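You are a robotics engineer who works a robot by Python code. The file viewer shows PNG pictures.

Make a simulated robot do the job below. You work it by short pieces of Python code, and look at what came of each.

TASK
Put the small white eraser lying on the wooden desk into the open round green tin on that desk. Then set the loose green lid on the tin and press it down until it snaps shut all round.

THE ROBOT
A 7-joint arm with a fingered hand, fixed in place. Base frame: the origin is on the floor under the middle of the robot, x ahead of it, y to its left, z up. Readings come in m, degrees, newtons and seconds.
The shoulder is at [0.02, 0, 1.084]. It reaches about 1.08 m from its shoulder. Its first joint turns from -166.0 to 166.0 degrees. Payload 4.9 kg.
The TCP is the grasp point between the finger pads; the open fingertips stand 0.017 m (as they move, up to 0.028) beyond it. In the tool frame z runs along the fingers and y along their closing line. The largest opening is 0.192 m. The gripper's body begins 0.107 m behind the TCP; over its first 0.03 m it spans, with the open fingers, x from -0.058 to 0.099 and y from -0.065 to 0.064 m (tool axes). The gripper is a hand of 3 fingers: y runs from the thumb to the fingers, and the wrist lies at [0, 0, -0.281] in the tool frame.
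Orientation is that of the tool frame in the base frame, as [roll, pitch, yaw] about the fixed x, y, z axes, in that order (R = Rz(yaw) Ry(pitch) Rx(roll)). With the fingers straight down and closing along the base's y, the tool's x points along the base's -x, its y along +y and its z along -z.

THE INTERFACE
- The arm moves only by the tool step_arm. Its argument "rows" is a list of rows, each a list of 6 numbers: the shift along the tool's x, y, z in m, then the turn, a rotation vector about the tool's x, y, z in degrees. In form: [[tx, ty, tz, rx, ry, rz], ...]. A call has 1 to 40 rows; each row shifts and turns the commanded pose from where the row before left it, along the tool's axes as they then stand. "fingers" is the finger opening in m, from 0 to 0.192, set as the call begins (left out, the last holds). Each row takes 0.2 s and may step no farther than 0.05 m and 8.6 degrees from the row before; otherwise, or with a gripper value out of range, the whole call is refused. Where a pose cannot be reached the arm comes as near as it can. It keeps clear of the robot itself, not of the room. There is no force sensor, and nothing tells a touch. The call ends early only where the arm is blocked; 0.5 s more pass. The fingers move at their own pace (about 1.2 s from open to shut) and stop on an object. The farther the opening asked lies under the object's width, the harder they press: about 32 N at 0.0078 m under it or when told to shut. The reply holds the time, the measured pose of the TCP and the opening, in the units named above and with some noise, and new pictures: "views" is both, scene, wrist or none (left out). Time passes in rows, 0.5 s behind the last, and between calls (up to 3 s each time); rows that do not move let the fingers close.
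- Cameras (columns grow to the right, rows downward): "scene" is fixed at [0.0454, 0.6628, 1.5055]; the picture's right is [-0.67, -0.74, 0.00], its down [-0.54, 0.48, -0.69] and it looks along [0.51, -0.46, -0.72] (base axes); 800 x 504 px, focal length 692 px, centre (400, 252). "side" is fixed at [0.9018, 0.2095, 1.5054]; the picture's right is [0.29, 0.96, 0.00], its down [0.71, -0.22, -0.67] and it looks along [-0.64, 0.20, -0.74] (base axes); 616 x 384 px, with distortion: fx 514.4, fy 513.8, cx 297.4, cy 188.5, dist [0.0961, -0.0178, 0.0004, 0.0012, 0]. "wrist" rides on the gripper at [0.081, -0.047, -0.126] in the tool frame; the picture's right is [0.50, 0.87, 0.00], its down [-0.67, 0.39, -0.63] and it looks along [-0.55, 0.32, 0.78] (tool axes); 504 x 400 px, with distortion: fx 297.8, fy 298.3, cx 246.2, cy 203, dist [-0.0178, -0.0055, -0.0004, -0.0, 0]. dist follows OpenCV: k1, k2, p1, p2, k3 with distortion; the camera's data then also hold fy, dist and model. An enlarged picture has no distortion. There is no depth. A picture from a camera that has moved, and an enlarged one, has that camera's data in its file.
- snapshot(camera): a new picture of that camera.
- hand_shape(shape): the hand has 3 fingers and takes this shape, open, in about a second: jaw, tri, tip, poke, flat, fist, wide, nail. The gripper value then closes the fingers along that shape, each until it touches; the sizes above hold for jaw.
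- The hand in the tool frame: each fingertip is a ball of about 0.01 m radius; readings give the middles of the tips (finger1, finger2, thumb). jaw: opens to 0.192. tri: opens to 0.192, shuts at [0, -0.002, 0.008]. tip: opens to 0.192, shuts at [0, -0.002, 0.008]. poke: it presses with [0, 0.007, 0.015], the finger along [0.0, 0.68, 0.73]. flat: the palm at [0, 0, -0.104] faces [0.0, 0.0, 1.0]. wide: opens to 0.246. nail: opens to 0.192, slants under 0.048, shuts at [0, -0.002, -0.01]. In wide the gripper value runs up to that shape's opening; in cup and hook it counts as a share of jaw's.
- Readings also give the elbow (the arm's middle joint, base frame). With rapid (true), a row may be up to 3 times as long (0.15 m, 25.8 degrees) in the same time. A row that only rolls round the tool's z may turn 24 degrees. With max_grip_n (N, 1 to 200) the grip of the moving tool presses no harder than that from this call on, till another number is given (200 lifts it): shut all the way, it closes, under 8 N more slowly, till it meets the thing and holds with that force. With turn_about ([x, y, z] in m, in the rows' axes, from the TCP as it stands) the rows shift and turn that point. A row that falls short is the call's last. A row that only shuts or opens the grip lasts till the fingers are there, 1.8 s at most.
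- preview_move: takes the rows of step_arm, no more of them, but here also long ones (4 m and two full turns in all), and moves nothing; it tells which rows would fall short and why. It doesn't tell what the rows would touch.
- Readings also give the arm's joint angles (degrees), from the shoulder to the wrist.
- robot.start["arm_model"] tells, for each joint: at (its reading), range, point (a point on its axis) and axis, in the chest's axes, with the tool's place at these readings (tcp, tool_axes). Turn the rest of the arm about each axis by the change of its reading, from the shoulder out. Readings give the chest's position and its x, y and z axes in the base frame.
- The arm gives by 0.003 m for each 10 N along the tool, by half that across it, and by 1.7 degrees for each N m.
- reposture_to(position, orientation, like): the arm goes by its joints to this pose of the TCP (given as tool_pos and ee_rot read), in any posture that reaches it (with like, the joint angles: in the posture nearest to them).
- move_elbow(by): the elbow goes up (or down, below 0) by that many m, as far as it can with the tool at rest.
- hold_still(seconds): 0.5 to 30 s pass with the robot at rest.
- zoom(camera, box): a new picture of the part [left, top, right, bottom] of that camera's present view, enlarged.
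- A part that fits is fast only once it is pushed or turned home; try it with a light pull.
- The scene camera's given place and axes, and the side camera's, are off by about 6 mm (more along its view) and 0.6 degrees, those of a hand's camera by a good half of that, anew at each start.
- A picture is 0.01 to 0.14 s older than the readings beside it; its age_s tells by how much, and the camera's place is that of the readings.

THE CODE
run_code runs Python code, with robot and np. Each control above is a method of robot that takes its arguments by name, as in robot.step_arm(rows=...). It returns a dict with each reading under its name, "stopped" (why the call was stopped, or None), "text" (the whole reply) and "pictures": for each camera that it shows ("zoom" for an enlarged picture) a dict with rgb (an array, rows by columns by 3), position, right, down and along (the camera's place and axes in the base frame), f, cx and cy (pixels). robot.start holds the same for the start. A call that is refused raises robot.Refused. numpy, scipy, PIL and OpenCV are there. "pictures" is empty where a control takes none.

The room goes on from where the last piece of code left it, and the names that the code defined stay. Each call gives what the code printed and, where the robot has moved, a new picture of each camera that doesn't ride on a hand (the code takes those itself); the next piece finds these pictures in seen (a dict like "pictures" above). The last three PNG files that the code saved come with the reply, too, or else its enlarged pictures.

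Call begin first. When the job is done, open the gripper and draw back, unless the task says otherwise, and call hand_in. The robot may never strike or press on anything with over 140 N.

Request:
begin()

```text
The code runs in /workdir/runs/start0.
t: 0.0
tool_pos: [0.4429, 0.222, 1.116]
ee_rot: [180.0, 0.0, 180.0]
finger_gap: 0.1917
shape: jaw
fingertips: [[0.0908, 0.053, 0.0083], [-0.091, 0.0529, 0.008], [-0.0002, -0.1062, 0.0073]]
joint angles: [-36.0, -3.0, 9.9, 94.2, 0.0, 78.9, -54.0]
elbow: [0.0609, 0.0306, 1.4385]
chest position: [0.0001, -0.0004, 1.083]
chest axes: [[1.0, 0.0002, 0.0], [-0.0002, 1.0, -0.0001], [0.0, 0.0001, 1.0]]
at 0 s; pictures: scene, side
```

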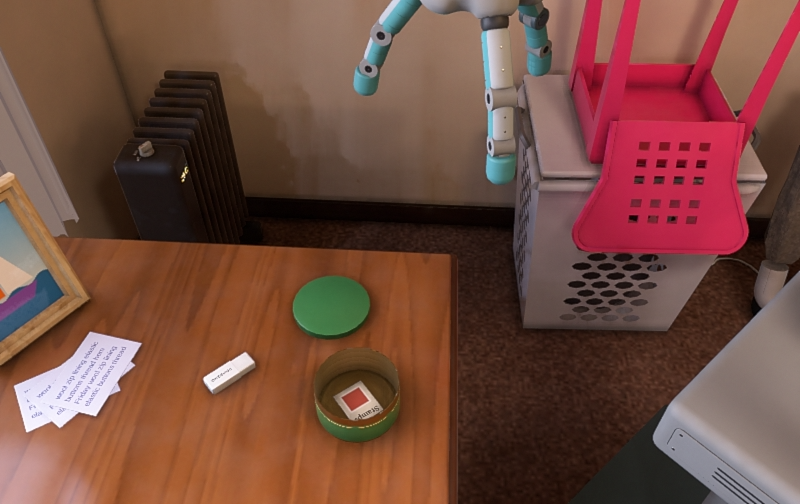

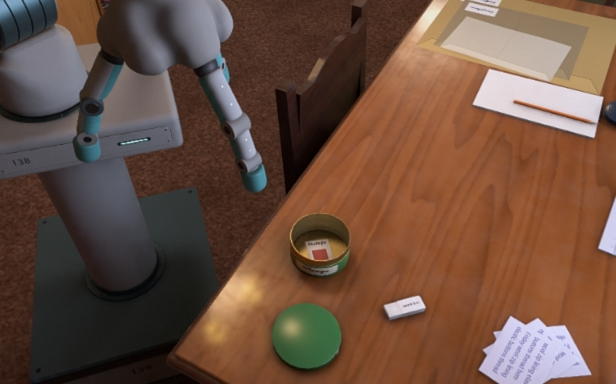

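```python
import json
print(robot.start.keys())
print(robot.start["arm_model"])
for k,v in robot.start["pictures"].items():
    print(k,{a:b for a,b in v.items() if a!='rgb'})
z1=robot.zoom(camera="scene",box=[180,260,420,460])
z2=robot.zoom(camera="side",box=[250,200,450,380])
w=robot.snapshot(camera="wrist")
from PIL import Image
Image.fromarray(z1['pictures']['zoom']['rgb']).save('z1.png')
Image.fromarray(z2['pictures']['zoom']['rgb']).save('z2.png')
Image.fromarray(w['pictures']['wrist']['rgb']).save('w.png')
for r in (z1,z2,w):
    for k,v in r["pictures"].items():
        print(k,{a:b for a,b in v.items() if a!='rgb'}, v['rgb'].shape)
print(w['text'])
```

```text
dict_keys(['stopped', 'text', 't', 'tool_pos', 'ee_rot', 'finger_gap', 'shape', 'fingertips', 'joint angles', 'elbow', 'chest position', 'chest axes', 'pictures', 'arm_model'])
{'at': [-35.96, -3.01, 9.86, 94.21, -0.01, 78.95, -54.05], 'range': [[-164.0, 164.0], [-84.0, 118.0], [-26.0, 95.0], [2.0, 147.0], [-164.0, 164.0], [-115.0, 115.0], [-172.0, 172.0]], 'point': [[0.02, -0.0001, -0.1732], [0.02, -0.0001, 0.0002], [0.0122, -0.0057, 0.1808], [0.0615, 0.0301, 0.3557], [0.1748, 0.1122, 0.3688], [0.4424, 0.2221, 0.3139], [0.4424, 0.2221, 0.2439]], 'axis': [[0.0, 0.0001, -1.0], [-0.5872, 0.8094, 0.0], [-0.5872, 0.8094, 0.0], [-0.5872, 0.8094, 0.0], [0.7944, 0.5764, -0.1916], [-0.5872, 0.8094, -0.0001], [0.0002, 0.0, -1.0]], 'slides': [False, False, False, False, False, False, False], 'tcp': [0.4424, 0.2221, 0.0327], 'tool_axes': [[-1.0, -0.0002, -0.0002], [-0.0002, 1.0, 0.0], [0.0002, 0.0, -1.0]]}
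scene {'position': array([0.0454, 0.6628, 1.5055]), 'right': array([-0.6683, -0.7439,  0.    ]), 'down': array([-0.5379,  0.4833, -0.6907]), 'along': array([ 0.5138, -0.4616, -0.7231]), 'f': 692.4, 'cx': 400.0, 'cy': 252.0, 'age_s': 0.113}
wrist {'position': array([0.3612, 0.1739, 1.2421]), 'right': array([-5.002e-01,  8.659e-01, -4.000e-04]), 'down': array([0.6712, 0.3882, 0.6315]), 'along': array([ 0.547 ,  0.3155, -0.7754]), 'f': 297.8, 'cx': 246.2, 'cy': 203.0, 'fy': 298.3, 'dist': array([-0.0178, -0.0055, -0.0004, -0.    ,  0.    ]), 'model': 'radial', 'age_s': 0.039}
side {'position': array([0.9018, 0.2095, 1.5054]), 'right': array([0.2946, 0.9556, 0.    ]), 'down': array([ 0.7073, -0.218 , -0.6725]), 'along': array([-0.6426,  0.1981, -0.7401]), 'f': 514.4, 'cx': 297.4, 'cy': 188.5, 'fy': 513.8, 'dist': array([ 0.0961, -0.0178,  0.0004,  0.0012,  0.    ]), 'model': 'radial', 'age_s': 0.102}
zoom {'position': array([0.0454, 0.6628, 1.5055]), 'right': array([-0.6683, -0.7439,  0.    ]), 'down': array([-0.5379,  0.4833, -0.6907]), 'along': array([ 0.5138, -0.4616, -0.7231]), 'f': 1744.8, 'cx': 652.0, 'cy': -20.2, 'age_s': 0.113} (504, 800, 3)
zoom {'position': array([0.9018, 0.2095, 1.5054]), 'right': array([0.2946, 0.9556, 0.    ]), 'down': array([ 0.7073, -0.218 , -0.6725]), 'along': array([-0.6426,  0.1981, -0.7401]), 'f': 1114.1, 'cx': 195.5, 'cy': -24.7, 'age_s': 0.102} (385, 616, 3)
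wrist {'position': array([0.3612, 0.1739, 1.2421]), 'right': array([-5.002e-01,  8.659e-01, -4.000e-04]), 'down': array([0.6712, 0.3882, 0.6315]), 'along': array([ 0.547 ,  0.3155, -0.7754]), 'f': 297.8, 'cx': 246.2, 'cy': 203.0, 'fy': 298.3, 'dist': array([-0.0178, -0.0055, -0.0004, -0.    ,  0.    ]), 'model': 'radial', 'age_s': 0.039} (400, 504, 3)
taken
at 0 s; pictures: z1.png, z2.png, w.png
```

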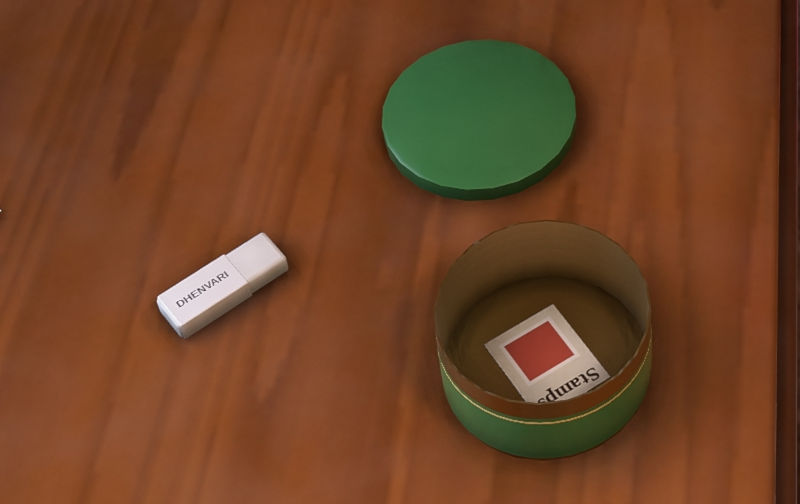

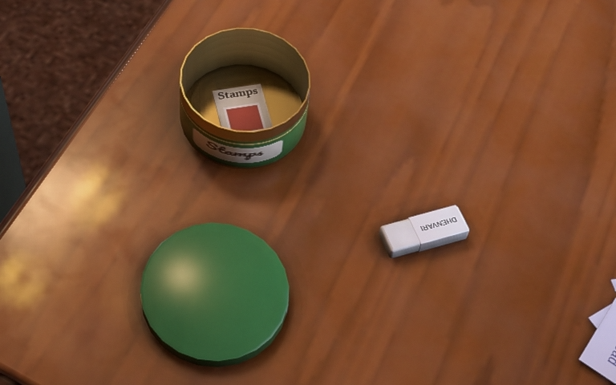

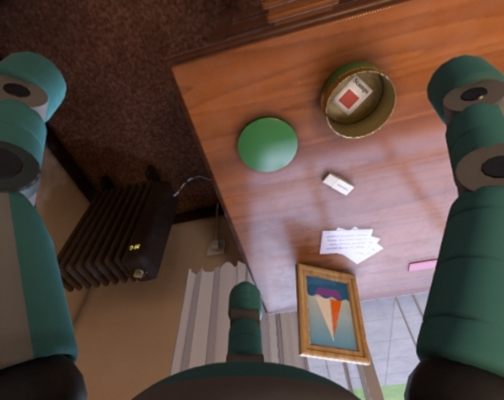

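```python
import cv2
from scipy.spatial.transform import Rotation as Rot
from scipy.optimize import least_squares
def ray(c,u,v):
    fy=c.get('fy',c['f'])
    if 'dist' in c and c['dist'] is not None:
        K=np.array([[c['f'],0,c['cx']],[0,fy,c['cy']],[0,0,1]])
        x,y=cv2.undistortPoints(np.array([[[u,v]]],float),K,np.array(c['dist'],float))[0,0]
    else:
        x,y=(u-c['cx'])/c['f'],(v-c['cy'])/fy
    d=np.array(c['right'])*x+np.array(c['down'])*y+np.array(c['along'])
    return np.array(c['position']),d/np.linalg.norm(d)
def onz(c,u,v,z):
    p,d=ray(c,u,v); return p+d*(z-p[2])/d[2]
def proj(c,P):
    P=np.atleast_2d(P)-np.array(c['position'])
    X=np.stack([P@c['right'],P@c['down'],P@c['along']],1)
    x=X[:,0]/X[:,2];y=X[:,1]/X[:,2]
    if 'dist' in c and c['dist'] is not None:
        k1,k2,p1,p2,k3=c['dist'];r2=x*x+y*y;s=1+k1*r2+k2*r2*r2+k3*r2**3
        x,y=x*s+2*p1*x*y+p2*(r2+2*x*x),y*s+p1*(r2+2*y*y)+2*p2*x*y
    return np.stack([c['cx']+c['f']*x,c['cy']+c.get('fy',c['f'])*y],1)
def tri(obs):
    A=np.zeros((3,3));b=np.zeros(3);R=[]
    for c,u,v in obs:
        p,d=ray(c,u,v);M=np.eye(3)-np.outer(d,d);A+=M;b+=M@p;R.append((M,p))
    X=np.linalg.solve(A,b)
    return X,[round(float(np.linalg.norm(M@(X-p))),4) for M,p in R]
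def zoom(cam,box,name=None):
    c=robot.zoom(camera=cam,box=[int(b) for b in box])['pictures']['zoom']
    if name: Image.fromarray(c['rgb']).save(name+'.png')
    return c
def snap(cam,name=None):
    c=robot.snapshot(camera=cam)['pictures'][cam]
    if name: Image.fromarray(c['rgb']).save(name+'.png')
    return c
np.set_printoptions(precision=4,suppress=True)
Z1=z1['pictures']['zoom'];Z2=z2['pictures']['zoom'];W0=w['pictures']['wrist']
print('lid',tri([(Z1,479,115),(Z2,215,291),(W0,268,145)]))
print('lid',tri([(Z1,479,115),(Z2,215,291)]))
print('tin rim',tri([(Z1,543,311),(Z2,245,79),(W0,360,103)]))
print('tin rim',tri([(Z1,543,311),(Z2,245,79)]))
print('eraser',tri([(Z1,222,279),(Z2,424,228),(W0,338,184)]))
print('eraser',tri([(Z1,222,279),(Z2,424,228)]))
S_tin=zoom('scene',[290,340,424,450],'a')
D_tin=zoom('side',[270,205,372,285],'b')
W_all=zoom('wrist',[225,50,415,210],'c')
```

```text
lid (array([0.5573, 0.3312, 0.7714]), [0.0025, 0.001, 0.003])
lid (array([0.556 , 0.3306, 0.769 ]), [0.0, 0.0])
tin rim (array([0.4155, 0.3996, 0.8113]), [0.0014, 0.0009, 0.0019])
tin rim (array([0.4141, 0.4   , 0.811 ]), [0.0001, 0.0001])
eraser (array([0.5577, 0.4923, 0.7749]), [0.0028, 0.0012, 0.0035])
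eraser (array([0.5557, 0.4925, 0.7728]), [0.0002, 0.0002])
at 0 s; pictures: a.png, b.png, c.png
```

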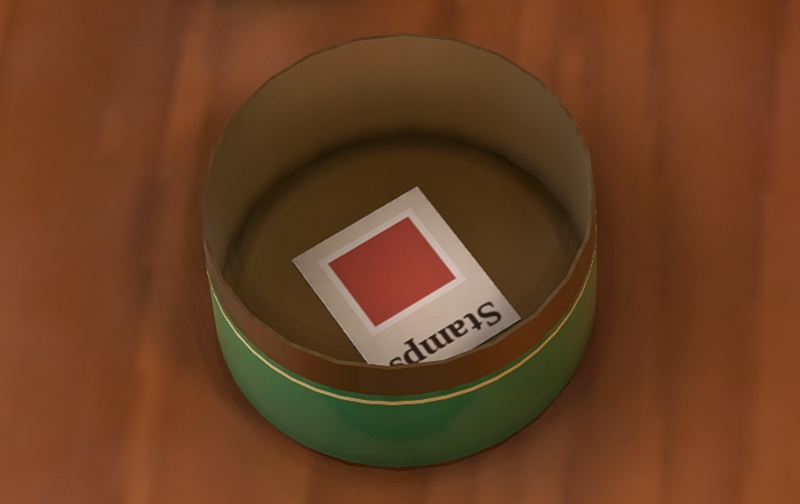

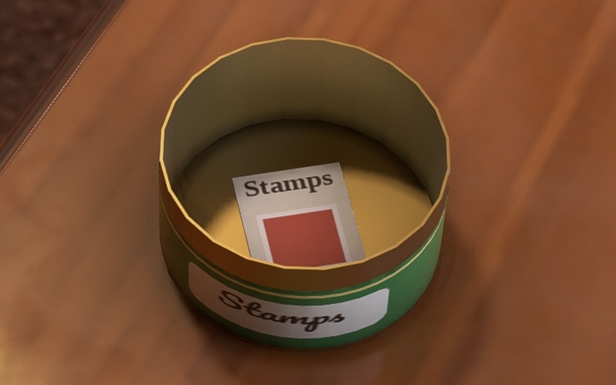

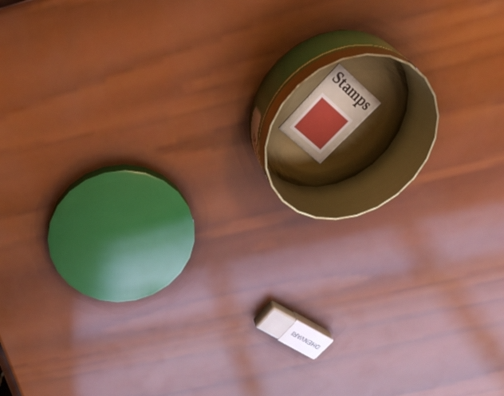

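```python
S_lid=zoom('scene',[270,265,400,349],'a')
D_lid=zoom('side',[255,298,360,378],'b')
S_er=zoom('scene',[165,332,298,416],'c')
```

```text
at 0 s; pictures: a.png, b.png, c.png
```

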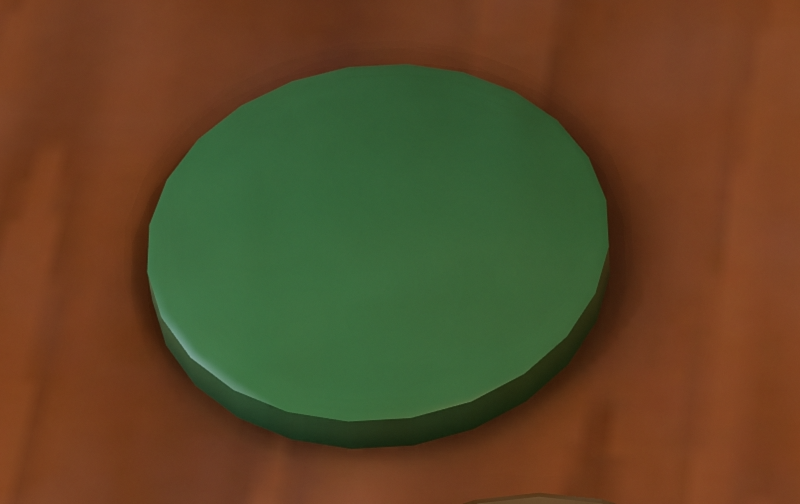

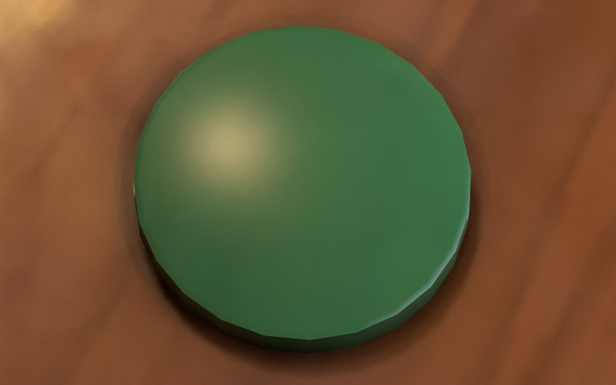

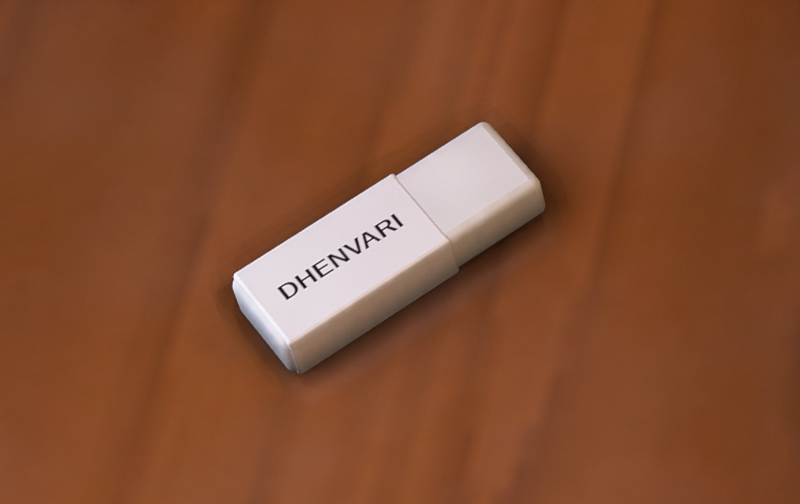

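```python
D_er=zoom('side',[355,275,458,339],'a')
W_er=zoom('wrist',[296,150,380,217],'b')
```

```text
at 0 s; pictures: a.png, b.png
```

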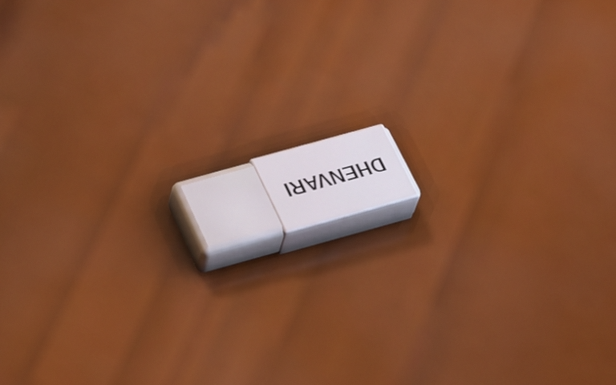

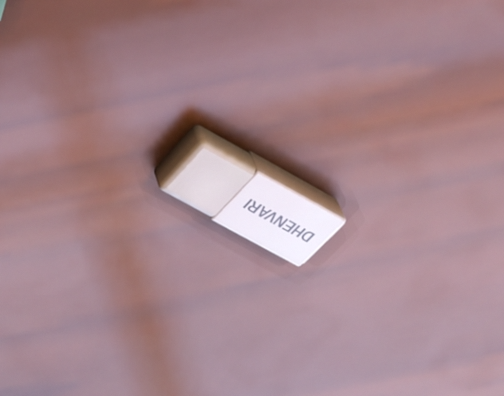

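```python
pts={'A':[(236,274),(417,196),(299,266)],'B':[(393,174),(284,233),(212,218)],'C':[(450,242),(250,159),(257,170)],'D':[(290,343),(381,124),(345,219)]}
E={}
for k,v in pts.items():
    E[k]=tri([(S_er,*v[0]),(D_er,*v[1])])[0]
    print(k,tri([(S_er,*v[0]),(D_er,*v[1])]),tri([(S_er,*v[0]),(D_er,*v[1]),(W_er,*v[2])]))
zt=np.mean([e[2] for e in E.values()])
print(zt)
for p in [(484,123),(539,180)]: print(onz(S_er,*p,zt))
for p in [(176,183),(207,252)]: print(onz(D_er,*p,zt))
def vert(c,top,bot,z):
    P=onz(c,*top,z)
    f=lambda h: proj(c,P-[0,0,h[0]])[0]-np.array(bot)
    return least_squares(f,[0.01]).x
print('h eraser',vert(S_er,(290,343),(299,374),zt),vert(D_er,(284,233),(280,254),zt))
def circ(c,px,z):
    P=np.array([onz(c,u,v,z) for u,v in px])
    r=least_squares(lambda x:np.hypot(P[:,0]-x[0],P[:,1]-x[1])-x[2],[*P.mean(0)[:2],0.05])
    return r.x,np.abs(r.fun).max()
lidS=[(148,268),(150,224),(167,180),(198,139),(241,106),(293,81),(349,67),(408,64),(465,72),(517,91),(559,120),(590,157),(607,201),(609,247),(596,293),(568,336),(525,373),(472,401),(412,418),(350,421),(289,411),(235,390),(191,357),(161,315)]
lidD=[(134,180),(141,140),(157,103),(184,70),(220,45),(260,29),(303,26),(346,32),(386,47),(422,74),(449,107),(466,146),(471,188),(464,229),(418,298),(368,329),(311,339),(266,336),(224,321),(185,295),(157,261),(139,222)]
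for z in (0.765,0.77,0.775):
    print(z,circ(S_lid,lidS,z),circ(D_lid,lidD,z))
print('lid h',vert(S_lid,(350,421),(353,449),0.77),vert(D_lid,(311,339),(311,353),0.77))
tinS=[(203,200),(211,160),(232,121),(263,85),(305,57),(354,39),(405,33),(456,39),(505,58),(546,86),(576,123),(593,167),(595,210),(584,254),(559,294),(520,327),(471,352),(416,365),(361,364),(307,349),(260,320),(226,283),(207,242)]
tinD=[(160,160),(163,128),(175,99),(196,73),(223,54),(255,42),(290,37),(326,39),(361,48),(393,65),(419,88),(438,116),(449,146),(450,178),(440,206),(419,232),(391,252),(357,265),(319,269),(281,268),(243,257),(211,240),(184,216),(167,190)]
for z in (0.805,0.81,0.815):
    print(z,circ(S_tin,tinS,z),circ(D_tin,tinD,z))
print('tin h',vert(S_tin,(390,365),(397,469),0.81),vert(D_tin,(300,269),(300,349),0.81), 'neck',vert(S_tin,(390,365),(392,394),0.81))
```

```text
A (array([0.5676, 0.5219, 0.7735]), [0.0001, 0.0001]) (array([0.5693, 0.5219, 0.7765]), [0.0032, 0.0012, 0.0038])
B (array([0.5671, 0.484 , 0.7735]), [0.0, 0.0]) (array([0.5688, 0.484 , 0.7763]), [0.003, 0.0012, 0.0036])
C (array([0.5445, 0.4845, 0.7735]), [0.0001, 0.0001]) (array([0.5466, 0.4844, 0.7762]), [0.0032, 0.0011, 0.0039])
D (array([0.5453, 0.5223, 0.7738]), [0.0, 0.0]) (array([0.5472, 0.5222, 0.7764]), [0.003, 0.0012, 0.0037])
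0.7735997198199052
[0.5653 0.4624 0.7736]
[0.5451 0.4618 0.7736]
[0.5454 0.4629 0.7736]
[0.5663 0.4625 0.7736]
h eraser [0.0115] [0.0108]
0.765 (array([0.5605, 0.3269, 0.0531]), np.float64(0.00022651961298101458)) (array([0.5524, 0.3316, 0.0531]), np.float64(0.0005512255872753141))
0.77 (array([0.5571, 0.3292, 0.0527]), np.float64(0.00022499010849801743)) (array([0.5548, 0.3307, 0.0527]), np.float64(0.0005475031022686289))
0.775 (array([0.5536, 0.3315, 0.0524]), np.float64(0.00022346060405115803)) (array([0.5572, 0.3299, 0.0524]), np.float64(0.000543780617189446))
lid h [0.0103] [0.01]
0.805 (array([0.4185, 0.3962, 0.0506]), np.float64(0.0005917304650496294)) (array([0.4091, 0.4019, 0.0511]), np.float64(0.0009798505264607474))
0.81 (array([0.4158, 0.3982, 0.0502]), np.float64(0.0005875068359100996)) (array([0.4126, 0.4005, 0.0507]), np.float64(0.0009728555910246059))
0.815 (array([0.4132, 0.4001, 0.0498]), np.float64(0.000583283206760779)) (array([0.4161, 0.3992, 0.0504]), np.float64(0.0009658606556520802))
tin h [0.0519] [0.0491] neck [0.014]
at 0 s; pictures: none, as the robot has not moved
```

```python
def Rof(rpy): return Rot.from_euler('xyz',rpy,degrees=True)
cmd={'p':np.array(robot.start['tool_pos']),'R':Rof([180,0,180])}
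last={}
def show(r):
    last.update(r)
    print('t',r['t'],'pos',np.array(r['tool_pos']),'rot',r['ee_rot'],'gap',r['finger_gap'],'stop',r['stopped'])
    print('   tips',np.array(r['fingertips']).round(4).tolist(),'q',r['joint angles'])
def Rdown(yaw): return Rof([180,0,180+yaw])
def mkrows(p,R,step=0.03,astep=7.0,p0=None,R0=None):
    p0=cmd['p'] if p0 is None else p0; R0=cmd['R'] if R0 is None else R0
    p=np.array(p,float); rv=(R0.inv()*R).as_rotvec()
    n=max(1,int(np.ceil(np.linalg.norm(p-p0)/step-1e-9)),int(np.ceil(np.degrees(np.linalg.norm(rv))/astep-1e-9)))
    rows=[]
    for i in range(n):
        Ri=R0*Rot.from_rotvec(rv*i/n)
        rows.append([*map(float,Ri.inv().apply((p-p0)/n)),*map(float,np.degrees(rv/n))])
    return rows
def go(p=None,R=None,step=0.03,astep=7.0,wait=0,quiet=False,**kw):
    p=cmd['p'] if p is None else np.array(p,float); R=cmd['R'] if R is None else R
    rows=mkrows(p,R,step,astep)+[[0.]*6]*wait
    while rows:
        r=robot.step_arm(rows=rows[:40],**kw); rows=rows[40:]
        if r['stopped']: 
            print('STOPPED',r['text']); p=np.array(r['tool_pos']);R=Rof(r['ee_rot']);break
    cmd['p']=p.copy();cmd['R']=R
    last.update(r)
    if not quiet: show(r)
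    return r
for sh in ['jaw','tri','tip','nail']:
    r=robot.hand_shape(shape=sh); print(sh, r['finger_gap'], r['fingertips'])
    for g in (0.11,0.06,0.04,0.022):
        r=go(fingers=g,quiet=True); print('  ',g,r['finger_gap'],r['fingertips'])
print(r['text'])
a=snap('wrist','a')
```

```text
jaw 0.1917 [[0.0908, 0.053, 0.0083], [-0.091, 0.0529, 0.008], [-0.0002, -0.1062, 0.0073]]
   0.11 0.1099 [[0.0555, 0.0327, 0.0087], [-0.0565, 0.0327, 0.0081], [0.0005, -0.0647, 0.0081]]
   0.06 0.0595 [[0.0336, 0.0182, 0.0067], [-0.0326, 0.019, 0.0066], [-0.0005, -0.0384, 0.0087]]
   0.04 0.04 [[0.0238, 0.0141, 0.0072], [-0.0245, 0.014, 0.0063], [0.0001, -0.0289, 0.0075]]
   0.022 0.0223 [[0.0104, 0.0058, 0.0035], [-0.0108, 0.0058, 0.0043], [-0.0001, -0.0164, 0.005]]
tri 0.1828 [[0.091, 0.0527, 0.009], [-0.0914, 0.0518, 0.0089], [0.0003, -0.104, 0.009]]
   0.11 0.107 [[0.055, 0.0315, 0.0077], [-0.0541, 0.0301, 0.0085], [0.0001, -0.0638, 0.0071]]
   0.06 0.0544 [[0.0264, 0.0151, 0.0061], [-0.0252, 0.0151, 0.0051], [0.0007, -0.0336, 0.0057]]
   0.04 0.0381 [[0.0247, 0.0147, 0.008], [-0.025, 0.0154, 0.0085], [0.0, -0.0291, 0.0082]]
   0.022 0.022 [[0.0079, 0.0041, 0.0011], [-0.0075, 0.0032, 0.0008], [-0.0003, -0.0119, 0.0033]]
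tip 0.1815 [[0.0898, 0.052, 0.0081], [-0.0913, 0.0521, 0.0078], [-0.0004, -0.1042, 0.0095]]
   0.11 0.1093 [[0.0562, 0.0317, 0.008], [-0.0558, 0.0323, 0.0088], [0.0006, -0.065, 0.0073]]
   0.06 0.0604 [[0.0328, 0.0186, 0.007], [-0.0334, 0.0195, 0.0067], [-0.0005, -0.0384, 0.0073]]
   0.04 0.0376 [[0.0194, 0.0119, 0.0048], [-0.0194, 0.0124, 0.0048], [-0.0003, -0.0271, 0.006]]
   0.022 0.022 [[0.0083, 0.0024, 0.0006], [-0.0083, 0.003, 0.0014], [0.0001, -0.012, 0.002]]
nail 0.1823 [[0.09, 0.0524, 0.0081], [-0.0905, 0.052, 0.0075], [0.0, -0.1053, 0.0085]]
   0.11 0.1068 [[0.0537, 0.0307, 0.0079], [-0.0542, 0.0312, 0.0075], [0.0001, -0.0646, 0.0081]]
   0.06 0.0348 [[0.0167, 0.01, -0.0074], [-0.0171, 0.0102, -0.0067], [0.0, -0.0252, -0.0065]]
   0.04 0.0388 [[0.0237, 0.014, -0.0107], [-0.0239, 0.0139, -0.0114], [0.0004, -0.0287, -0.0111]]
   0.022 0.0211 [[0.0169, 0.0083, -0.0116], [-0.018, 0.0105, -0.011], [-0.0004, -0.0196, -0.0107]]
t: 28.8
tool_pos: [0.4429, 0.222, 1.116]
ee_rot: [180.0, 0.0, 180.0]
finger_gap: 0.0211
shape: nail
fingertips: [[0.0169, 0.0083, -0.0116], [-0.018, 0.0105, -0.011], [-0.0004, -0.0196, -0.0107]]
joint angles: [-36.0, -3.0, 9.9, 94.2, 0.0, 78.9, -54.1]
elbow: [0.0609, 0.0306, 1.4385]
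joints allow a turn about the tool's z of: [220.0, -110.0]
chest position: [0.0001, -0.0004, 1.083]
chest axes: [[1.0, 0.0002, 0.0], [-0.0002, 1.0, -0.0001], [0.0, 0.0001, 1.0]]
at 29 s; pictures: scene, side, a.png
```

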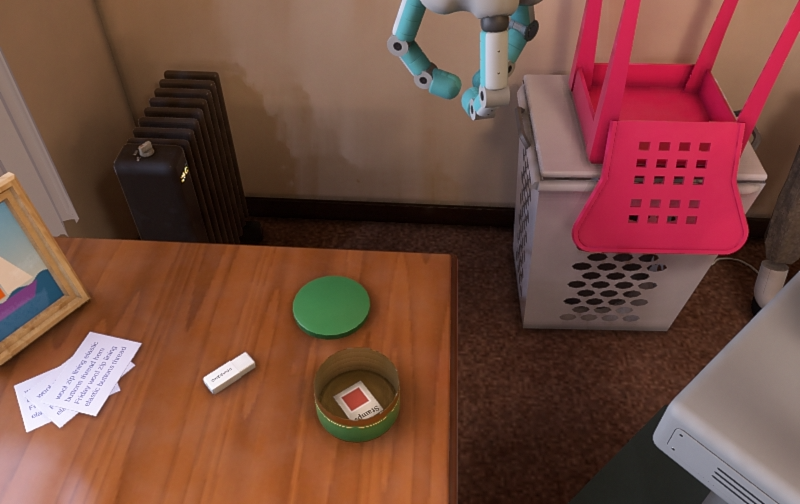

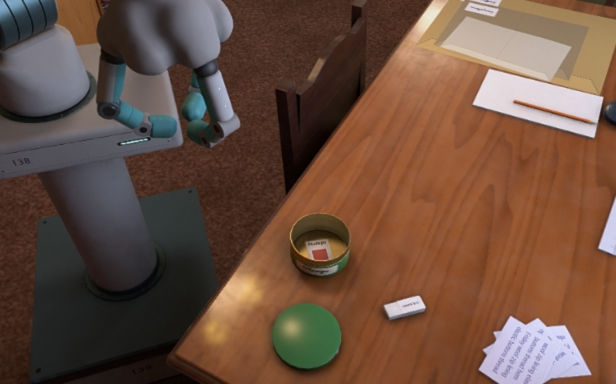

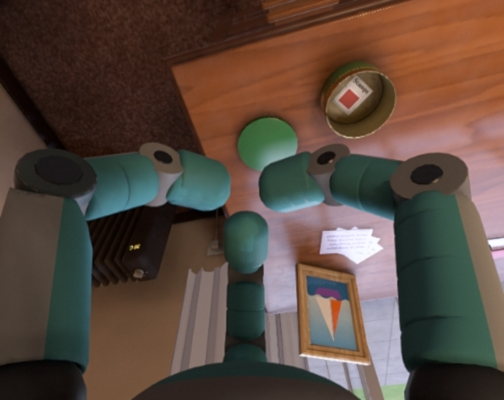

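```python
r=robot.hand_shape(shape='jaw')
r=go([0.49,0.40,1.0],Rdown(0),fingers=0.036,wait=3)
Ss=zoom('scene',[200,0,520,300],'a')
Ds=zoom('side',[200,0,500,250],'b')
a=snap('wrist','c')
```

```text
t 32.5 pos [0.4912 0.3996 0.9996] rot [180.0, 0.0, 180.0] gap 0.043 stop None
   tips [[0.0236, 0.0141, 0.0078], [-0.0235, 0.0143, 0.0069], [0.0002, -0.0327, 0.0065]] q [-46.7, 22.1, 11.8, 74.9, 0.0, 71.3, -43.3]
at 33 s; pictures: scene, side, a.png, b.png, c.png
```

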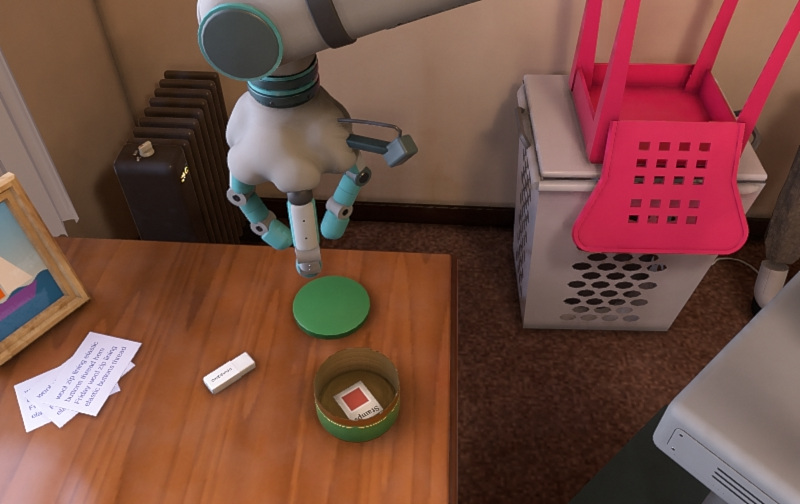

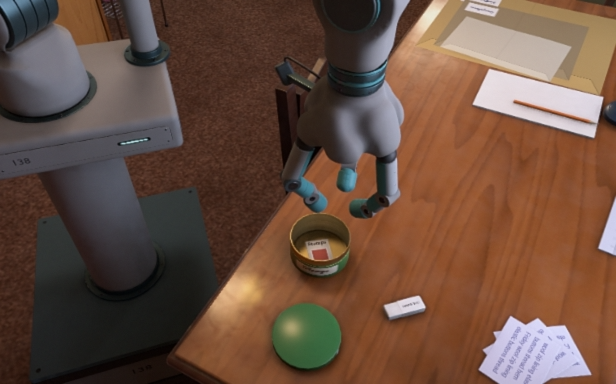

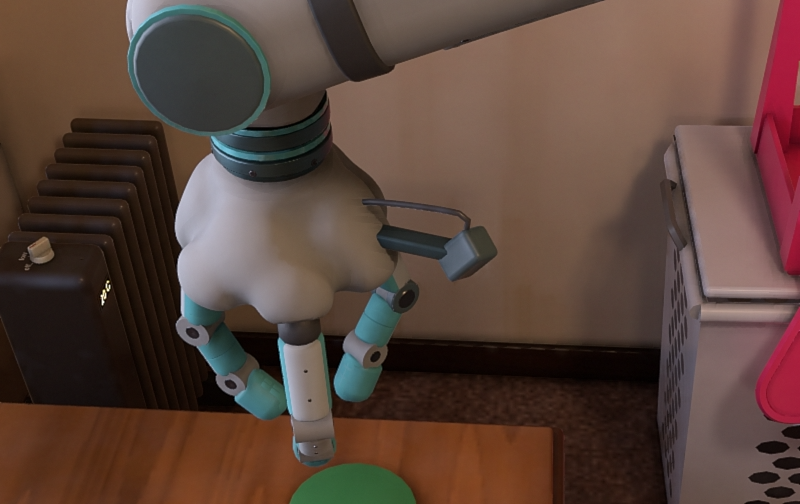

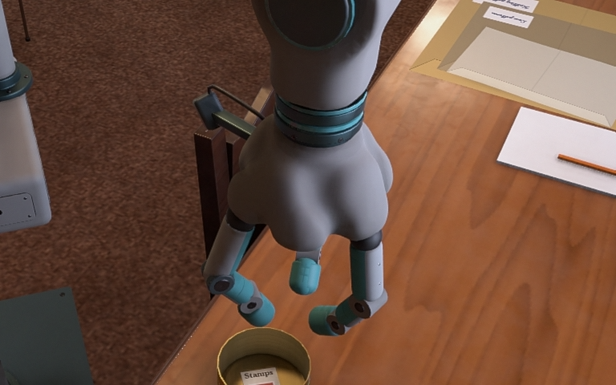

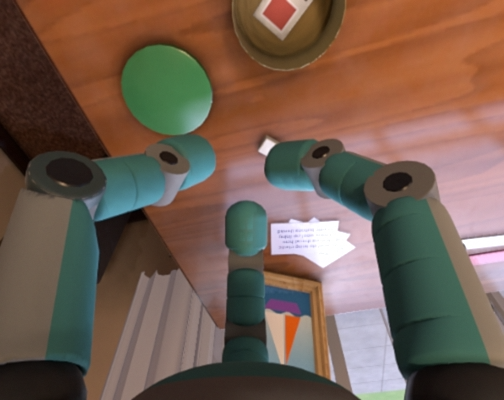

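```python
ims=[];WS={}
for sh in ['jaw','tri','tip']:
    if sh!='jaw': robot.hand_shape(shape=sh)
    r=go(fingers=0.036,wait=10)
    c=snap('wrist');WS[sh]=c;ims.append(c['rgb'])
    c=zoom('side',[270,110,430,230]);ims.append(cv2.resize(c['rgb'],(504,400)))
Image.fromarray(np.vstack([np.hstack(ims[0::2]),np.hstack(ims[1::2])])).save('a.png')
```

```text
t 35.0 pos [0.4912 0.3996 0.9997] rot [180.0, 0.0, 180.0] gap 0.0368 stop None
   tips [[0.0232, 0.014, 0.0072], [-0.0234, 0.0127, 0.0075], [0.0, -0.0284, 0.0068]] q [-46.7, 22.1, 11.8, 74.9, 0.0, 71.3, -43.3]
t 40.8 pos [0.4912 0.3996 0.9997] rot [180.0, 0.0, 180.0] gap 0.0351 stop None
   tips [[0.0244, 0.0133, 0.0085], [-0.0234, 0.0128, 0.0081], [-0.0002, -0.028, 0.0084]] q [-46.7, 22.1, 11.8, 74.9, 0.0, 71.3, -43.3]
t 46.6 pos [0.4912 0.3996 0.9997] rot [180.0, 0.0, 180.0] gap 0.0367 stop None
   tips [[0.0241, 0.0129, 0.0076], [-0.0244, 0.0136, 0.0079], [-0.0003, -0.0277, 0.0073]] q [-46.7, 22.1, 11.8, 74.9, 0.0, 71.3, -43.3]
at 47 s; pictures: scene, side, a.png
```

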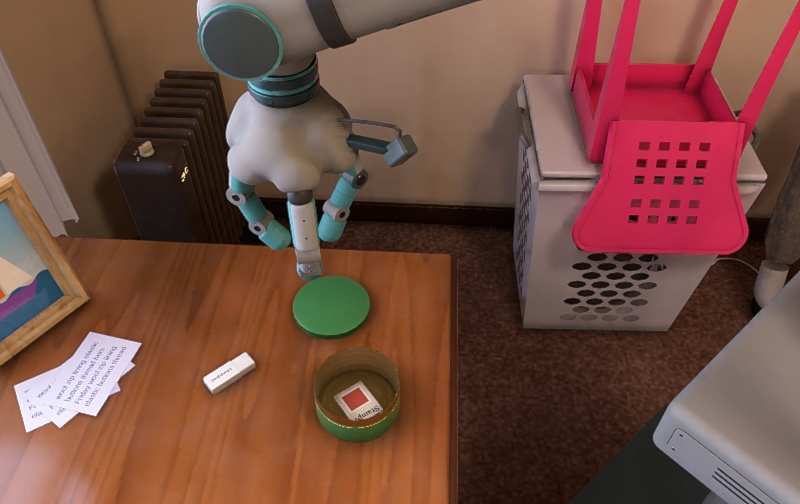

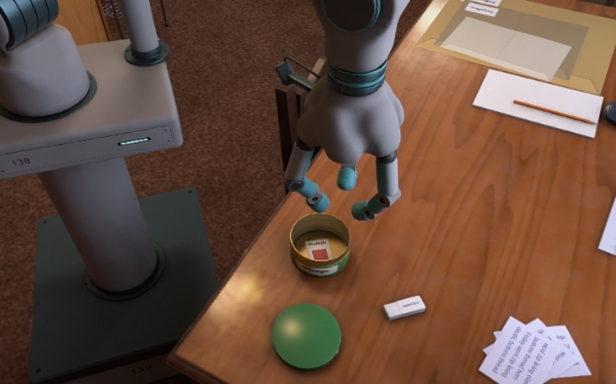

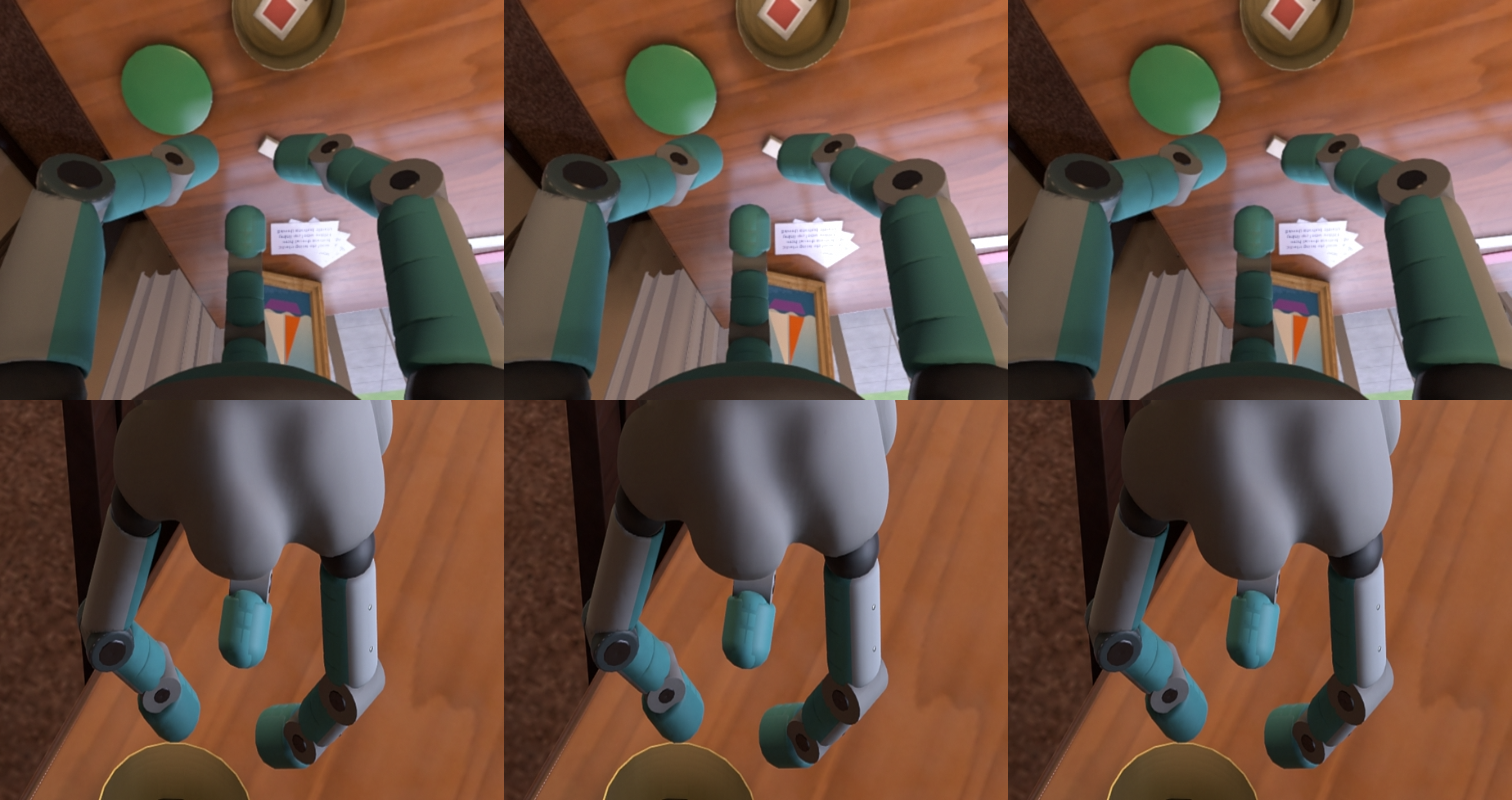

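```python
def tool_of(r): return np.array(r['tool_pos']),Rof(r['ee_rot'])
p,R=tool_of(last)
c=WS['jaw']
def infinger(c,u,v,az,off,p,R):
    o,d=ray(c,u,v); o=R.inv().apply(o-p); d=R.inv().apply(d)
    er=np.array([np.cos(np.radians(az)),np.sin(np.radians(az)),0]); n=np.array([-er[1],er[0],0])
    s=np.sign(o@n); t=(s*off-o@n)/(d@n); X=o+t*d
    return np.array([X@er,X[2]])
for off in (0.009,0.011):
    print(off,[infinger(c,*uv,30,off,p,R) for uv in [(404,180),(329,147)]],[infinger(c,*uv,-90,off,p,R) for uv in [(79,174),(174,159)]])
print([infinger(c,*uv,30,0,p,R) for uv in [(292,157),(275,160),(300,135)]],[infinger(c,*uv,-90,0,p,R) for uv in [(198,158)]])
print(proj(c,p+R.apply(np.array([[0.024,0.0135,0.008],[-0.024,0.0135,0.008],[0,-0.028,0.008]]))))
robot.hand_shape(shape='jaw')
r=go([0.52,0.42,0.97],Rdown(0),fingers=0.192,wait=3)
V=[]
def grab(name=None):
    rr=robot.snapshot(camera='wrist'); c=rr['pictures']['wrist']
    if name: Image.fromarray(c['rgb']).save(name+'.png')
    return c
V.append(grab('a'))
r=go([0.47,0.42,0.97],Rdown(45),wait=3)
V.append(grab('b'))
r=go([0.47,0.42,0.97],Rdown(90),wait=3)
V.append(grab('c'))
```

```text
0.009 [array([ 0.0647, -0.0485]), array([ 0.0476, -0.0108])] [array([ 0.0676, -0.0472]), array([ 0.041 , -0.0156])]
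0.011 [array([ 0.0642, -0.0506]), array([ 0.0476, -0.014 ])] [array([ 0.0671, -0.0494]), array([ 0.0412, -0.0187])]
[array([0.0284, 0.0101]), array([0.0188, 0.0151]), array([0.0358, 0.0284])] [array([0.0289, 0.0086])]
[[290.7226 159.3669]
 [245.1988 218.2196]
 [199.5201 159.3892]]
t 48.8 pos [0.5201 0.4187 0.9704] rot [180.0, 0.0, 180.0] gap 0.1913 stop None
   tips [[0.0906, 0.0537, 0.0089], [-0.0911, 0.0528, 0.008], [0.0006, -0.1072, 0.0067]] q [-45.9, 29.4, 11.2, 68.5, 0.0, 70.9, -44.1]
t 50.9 pos [0.4712 0.42   0.9699] rot [-179.9, -0.1, -134.9] gap 0.1913 stop None
   tips [[0.0906, 0.0537, 0.0089], [-0.0911, 0.0528, 0.008], [0.0006, -0.1072, 0.0067]] q [-49.3, 22.7, 13.6, 75.9, -0.1, 68.1, -85.7]
t 53.0 pos [0.4703 0.4212 0.9718] rot [180.0, -0.3, -90.0] gap 0.1913 stop None
   tips [[0.0906, 0.0537, 0.0089], [-0.0911, 0.0528, 0.008], [0.0006, -0.1072, 0.0067]] q [-49.5, 22.4, 13.8, 75.8, -0.2, 68.2, -130.4]
at 53 s; pictures: scene, side, a.png, b.png, c.png
```

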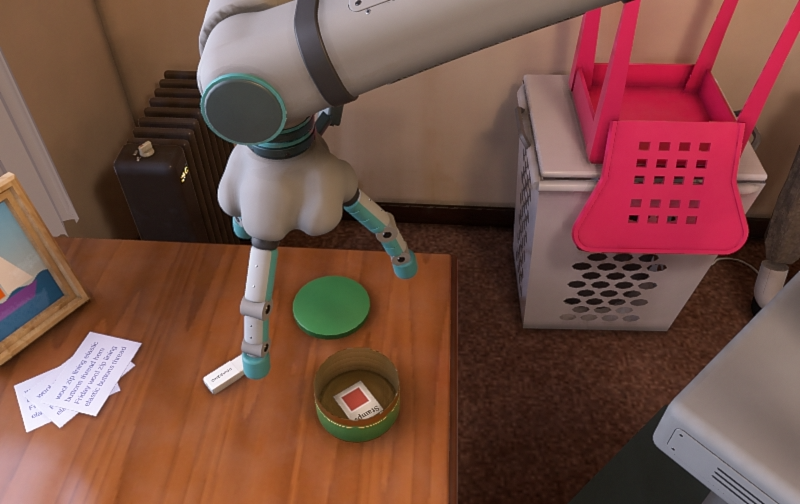

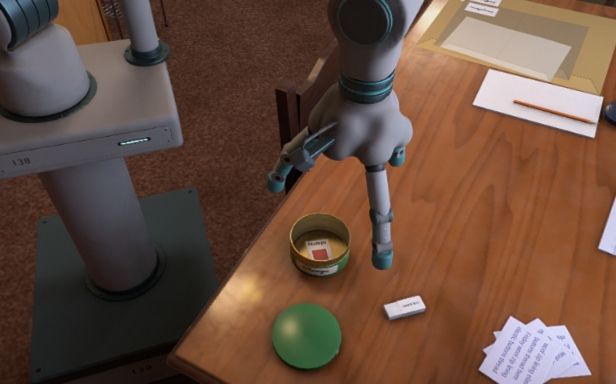

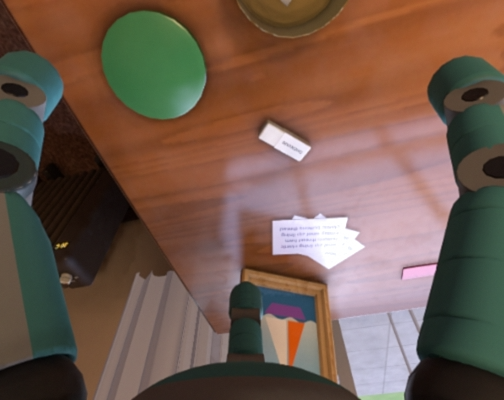

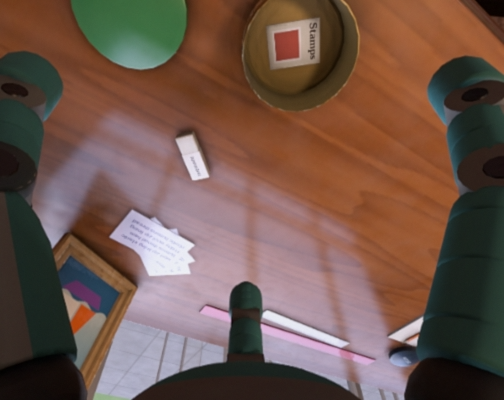

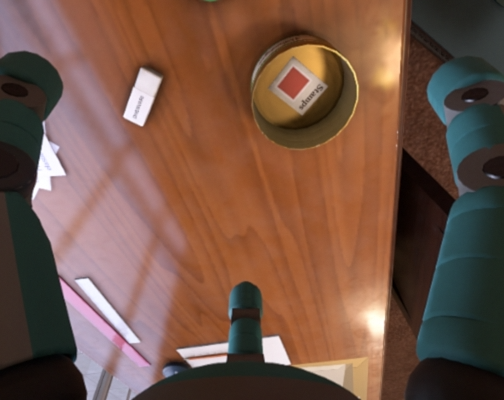

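```python
def zoom_at(cam,c,P,halfw):
    u,v=proj(c,P)[0]; H,W=c['rgb'].shape[:2]
    hw=halfw; hh=hw*H/W
    if not(hw*0.6<u<W-hw*0.6 and hh*0.6<v<H-hh*0.6): return None
    u=np.clip(u,hw,W-hw);v=np.clip(v,hh,H-hh)
    return zoom(cam,[u-hw,v-hh,u+hw,v+hh])
P_red=np.array([0.4255,0.397,0.765]);P_er=np.array([0.556,0.495,0.7735]);P_lid=np.array([0.556,0.33,0.772]);P_tin=np.array([0.4145,0.40,0.812])
views=[]
def collect():
    rr=robot.snapshot(camera='wrist');c=rr['pictures']['wrist']
    d={'full':c,'p':np.array(last['tool_pos']),'R':Rof(last['ee_rot'])}
    dist=lambda P:np.linalg.norm(P-c['position'])
    d['red']=zoom_at('wrist',c,P_red,max(42,298*0.04/dist(P_red)))
    d['er']=zoom_at('wrist',c,P_er,max(42,298*0.05/dist(P_er)))
    d['lid']=zoom_at('wrist',c,P_lid,max(42,298*0.085/dist(P_lid)))
    d['tin']=zoom_at('wrist',c,P_tin,max(42,298*0.085/dist(P_tin)))
    views.append(d)
collect()
for p_,y_ in [([0.50,0.33,0.93],70),([0.44,0.38,0.92],10),([0.42,0.46,0.95],-50),([0.47,0.52,0.95],-100),([0.56,0.48,0.95],-160)]:
    go(p_,Rdown(y_),wait=4);collect()
def sheet(key,name):
    ims=[(v[key]['rgb'] if v[key] is not None else np.zeros((400,504,3),np.uint8)) for v in views]
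    ims=[cv2.resize(i,(504,400)) if i.shape[:2]!=(400,504) else i for i in ims]
    while len(ims)%3: ims.append(np.zeros((400,504,3),np.uint8))
    Image.fromarray(np.vstack([np.hstack(ims[i:i+3]) for i in range(0,len(ims),3)])).save(name+'.png')
sheet('full','a');sheet('red','b');sheet('er','c')
```

```text
t 54.7 pos [0.5    0.3297 0.9295] rot [179.9, 0.4, -109.9] gap 0.1913 stop None
   tips [[0.0906, 0.0537, 0.0089], [-0.0911, 0.0528, 0.008], [0.0006, -0.1072, 0.0067]] q [-41.1, 17.3, 17.8, 84.2, 0.2, 60.6, -119.1]
t 57.4 pos [0.4407 0.3794 0.9196] rot [-179.7, -0.1, -169.8] gap 0.1913 stop None
   tips [[0.0906, 0.0537, 0.0089], [-0.0911, 0.0528, 0.008], [0.0006, -0.1072, 0.0067]] q [-49.1, 15.0, 19.2, 87.0, -0.2, 59.0, -50.9]
t 60.1 pos [0.4187 0.4599 0.948 ] rot [-180.0, -0.2, 130.0] gap 0.1913 stop None
   tips [[0.0906, 0.0537, 0.0089], [-0.0911, 0.0528, 0.008], [0.0006, -0.1072, 0.0067]] q [-55.4, 21.3, 16.1, 77.6, 0.2, 65.0, 15.4]
t 62.6 pos [0.4697 0.5204 0.948 ] rot [-179.8, -0.2, 80.1] gap 0.1912 stop None
   tips [[0.0906, 0.0537, 0.0089], [-0.0911, 0.0528, 0.008], [0.0006, -0.1072, 0.0067]] q [-54.8, 37.3, 10.8, 59.4, 0.1, 72.4, 64.7]
t 65.3 pos [0.5591 0.4799 0.9506] rot [179.9, -0.1, 20.0] gap 0.1912 stop None
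   tips [[0.0906, 0.0537, 0.0089], [-0.0911, 0.0528, 0.008], [0.0006, -0.1072, 0.0067]] q [-47.1, 45.9, 7.5, 49.5, -0.2, 77.1, 117.2]
at 65 s; pictures: scene, side, a.png, b.png, c.png
```

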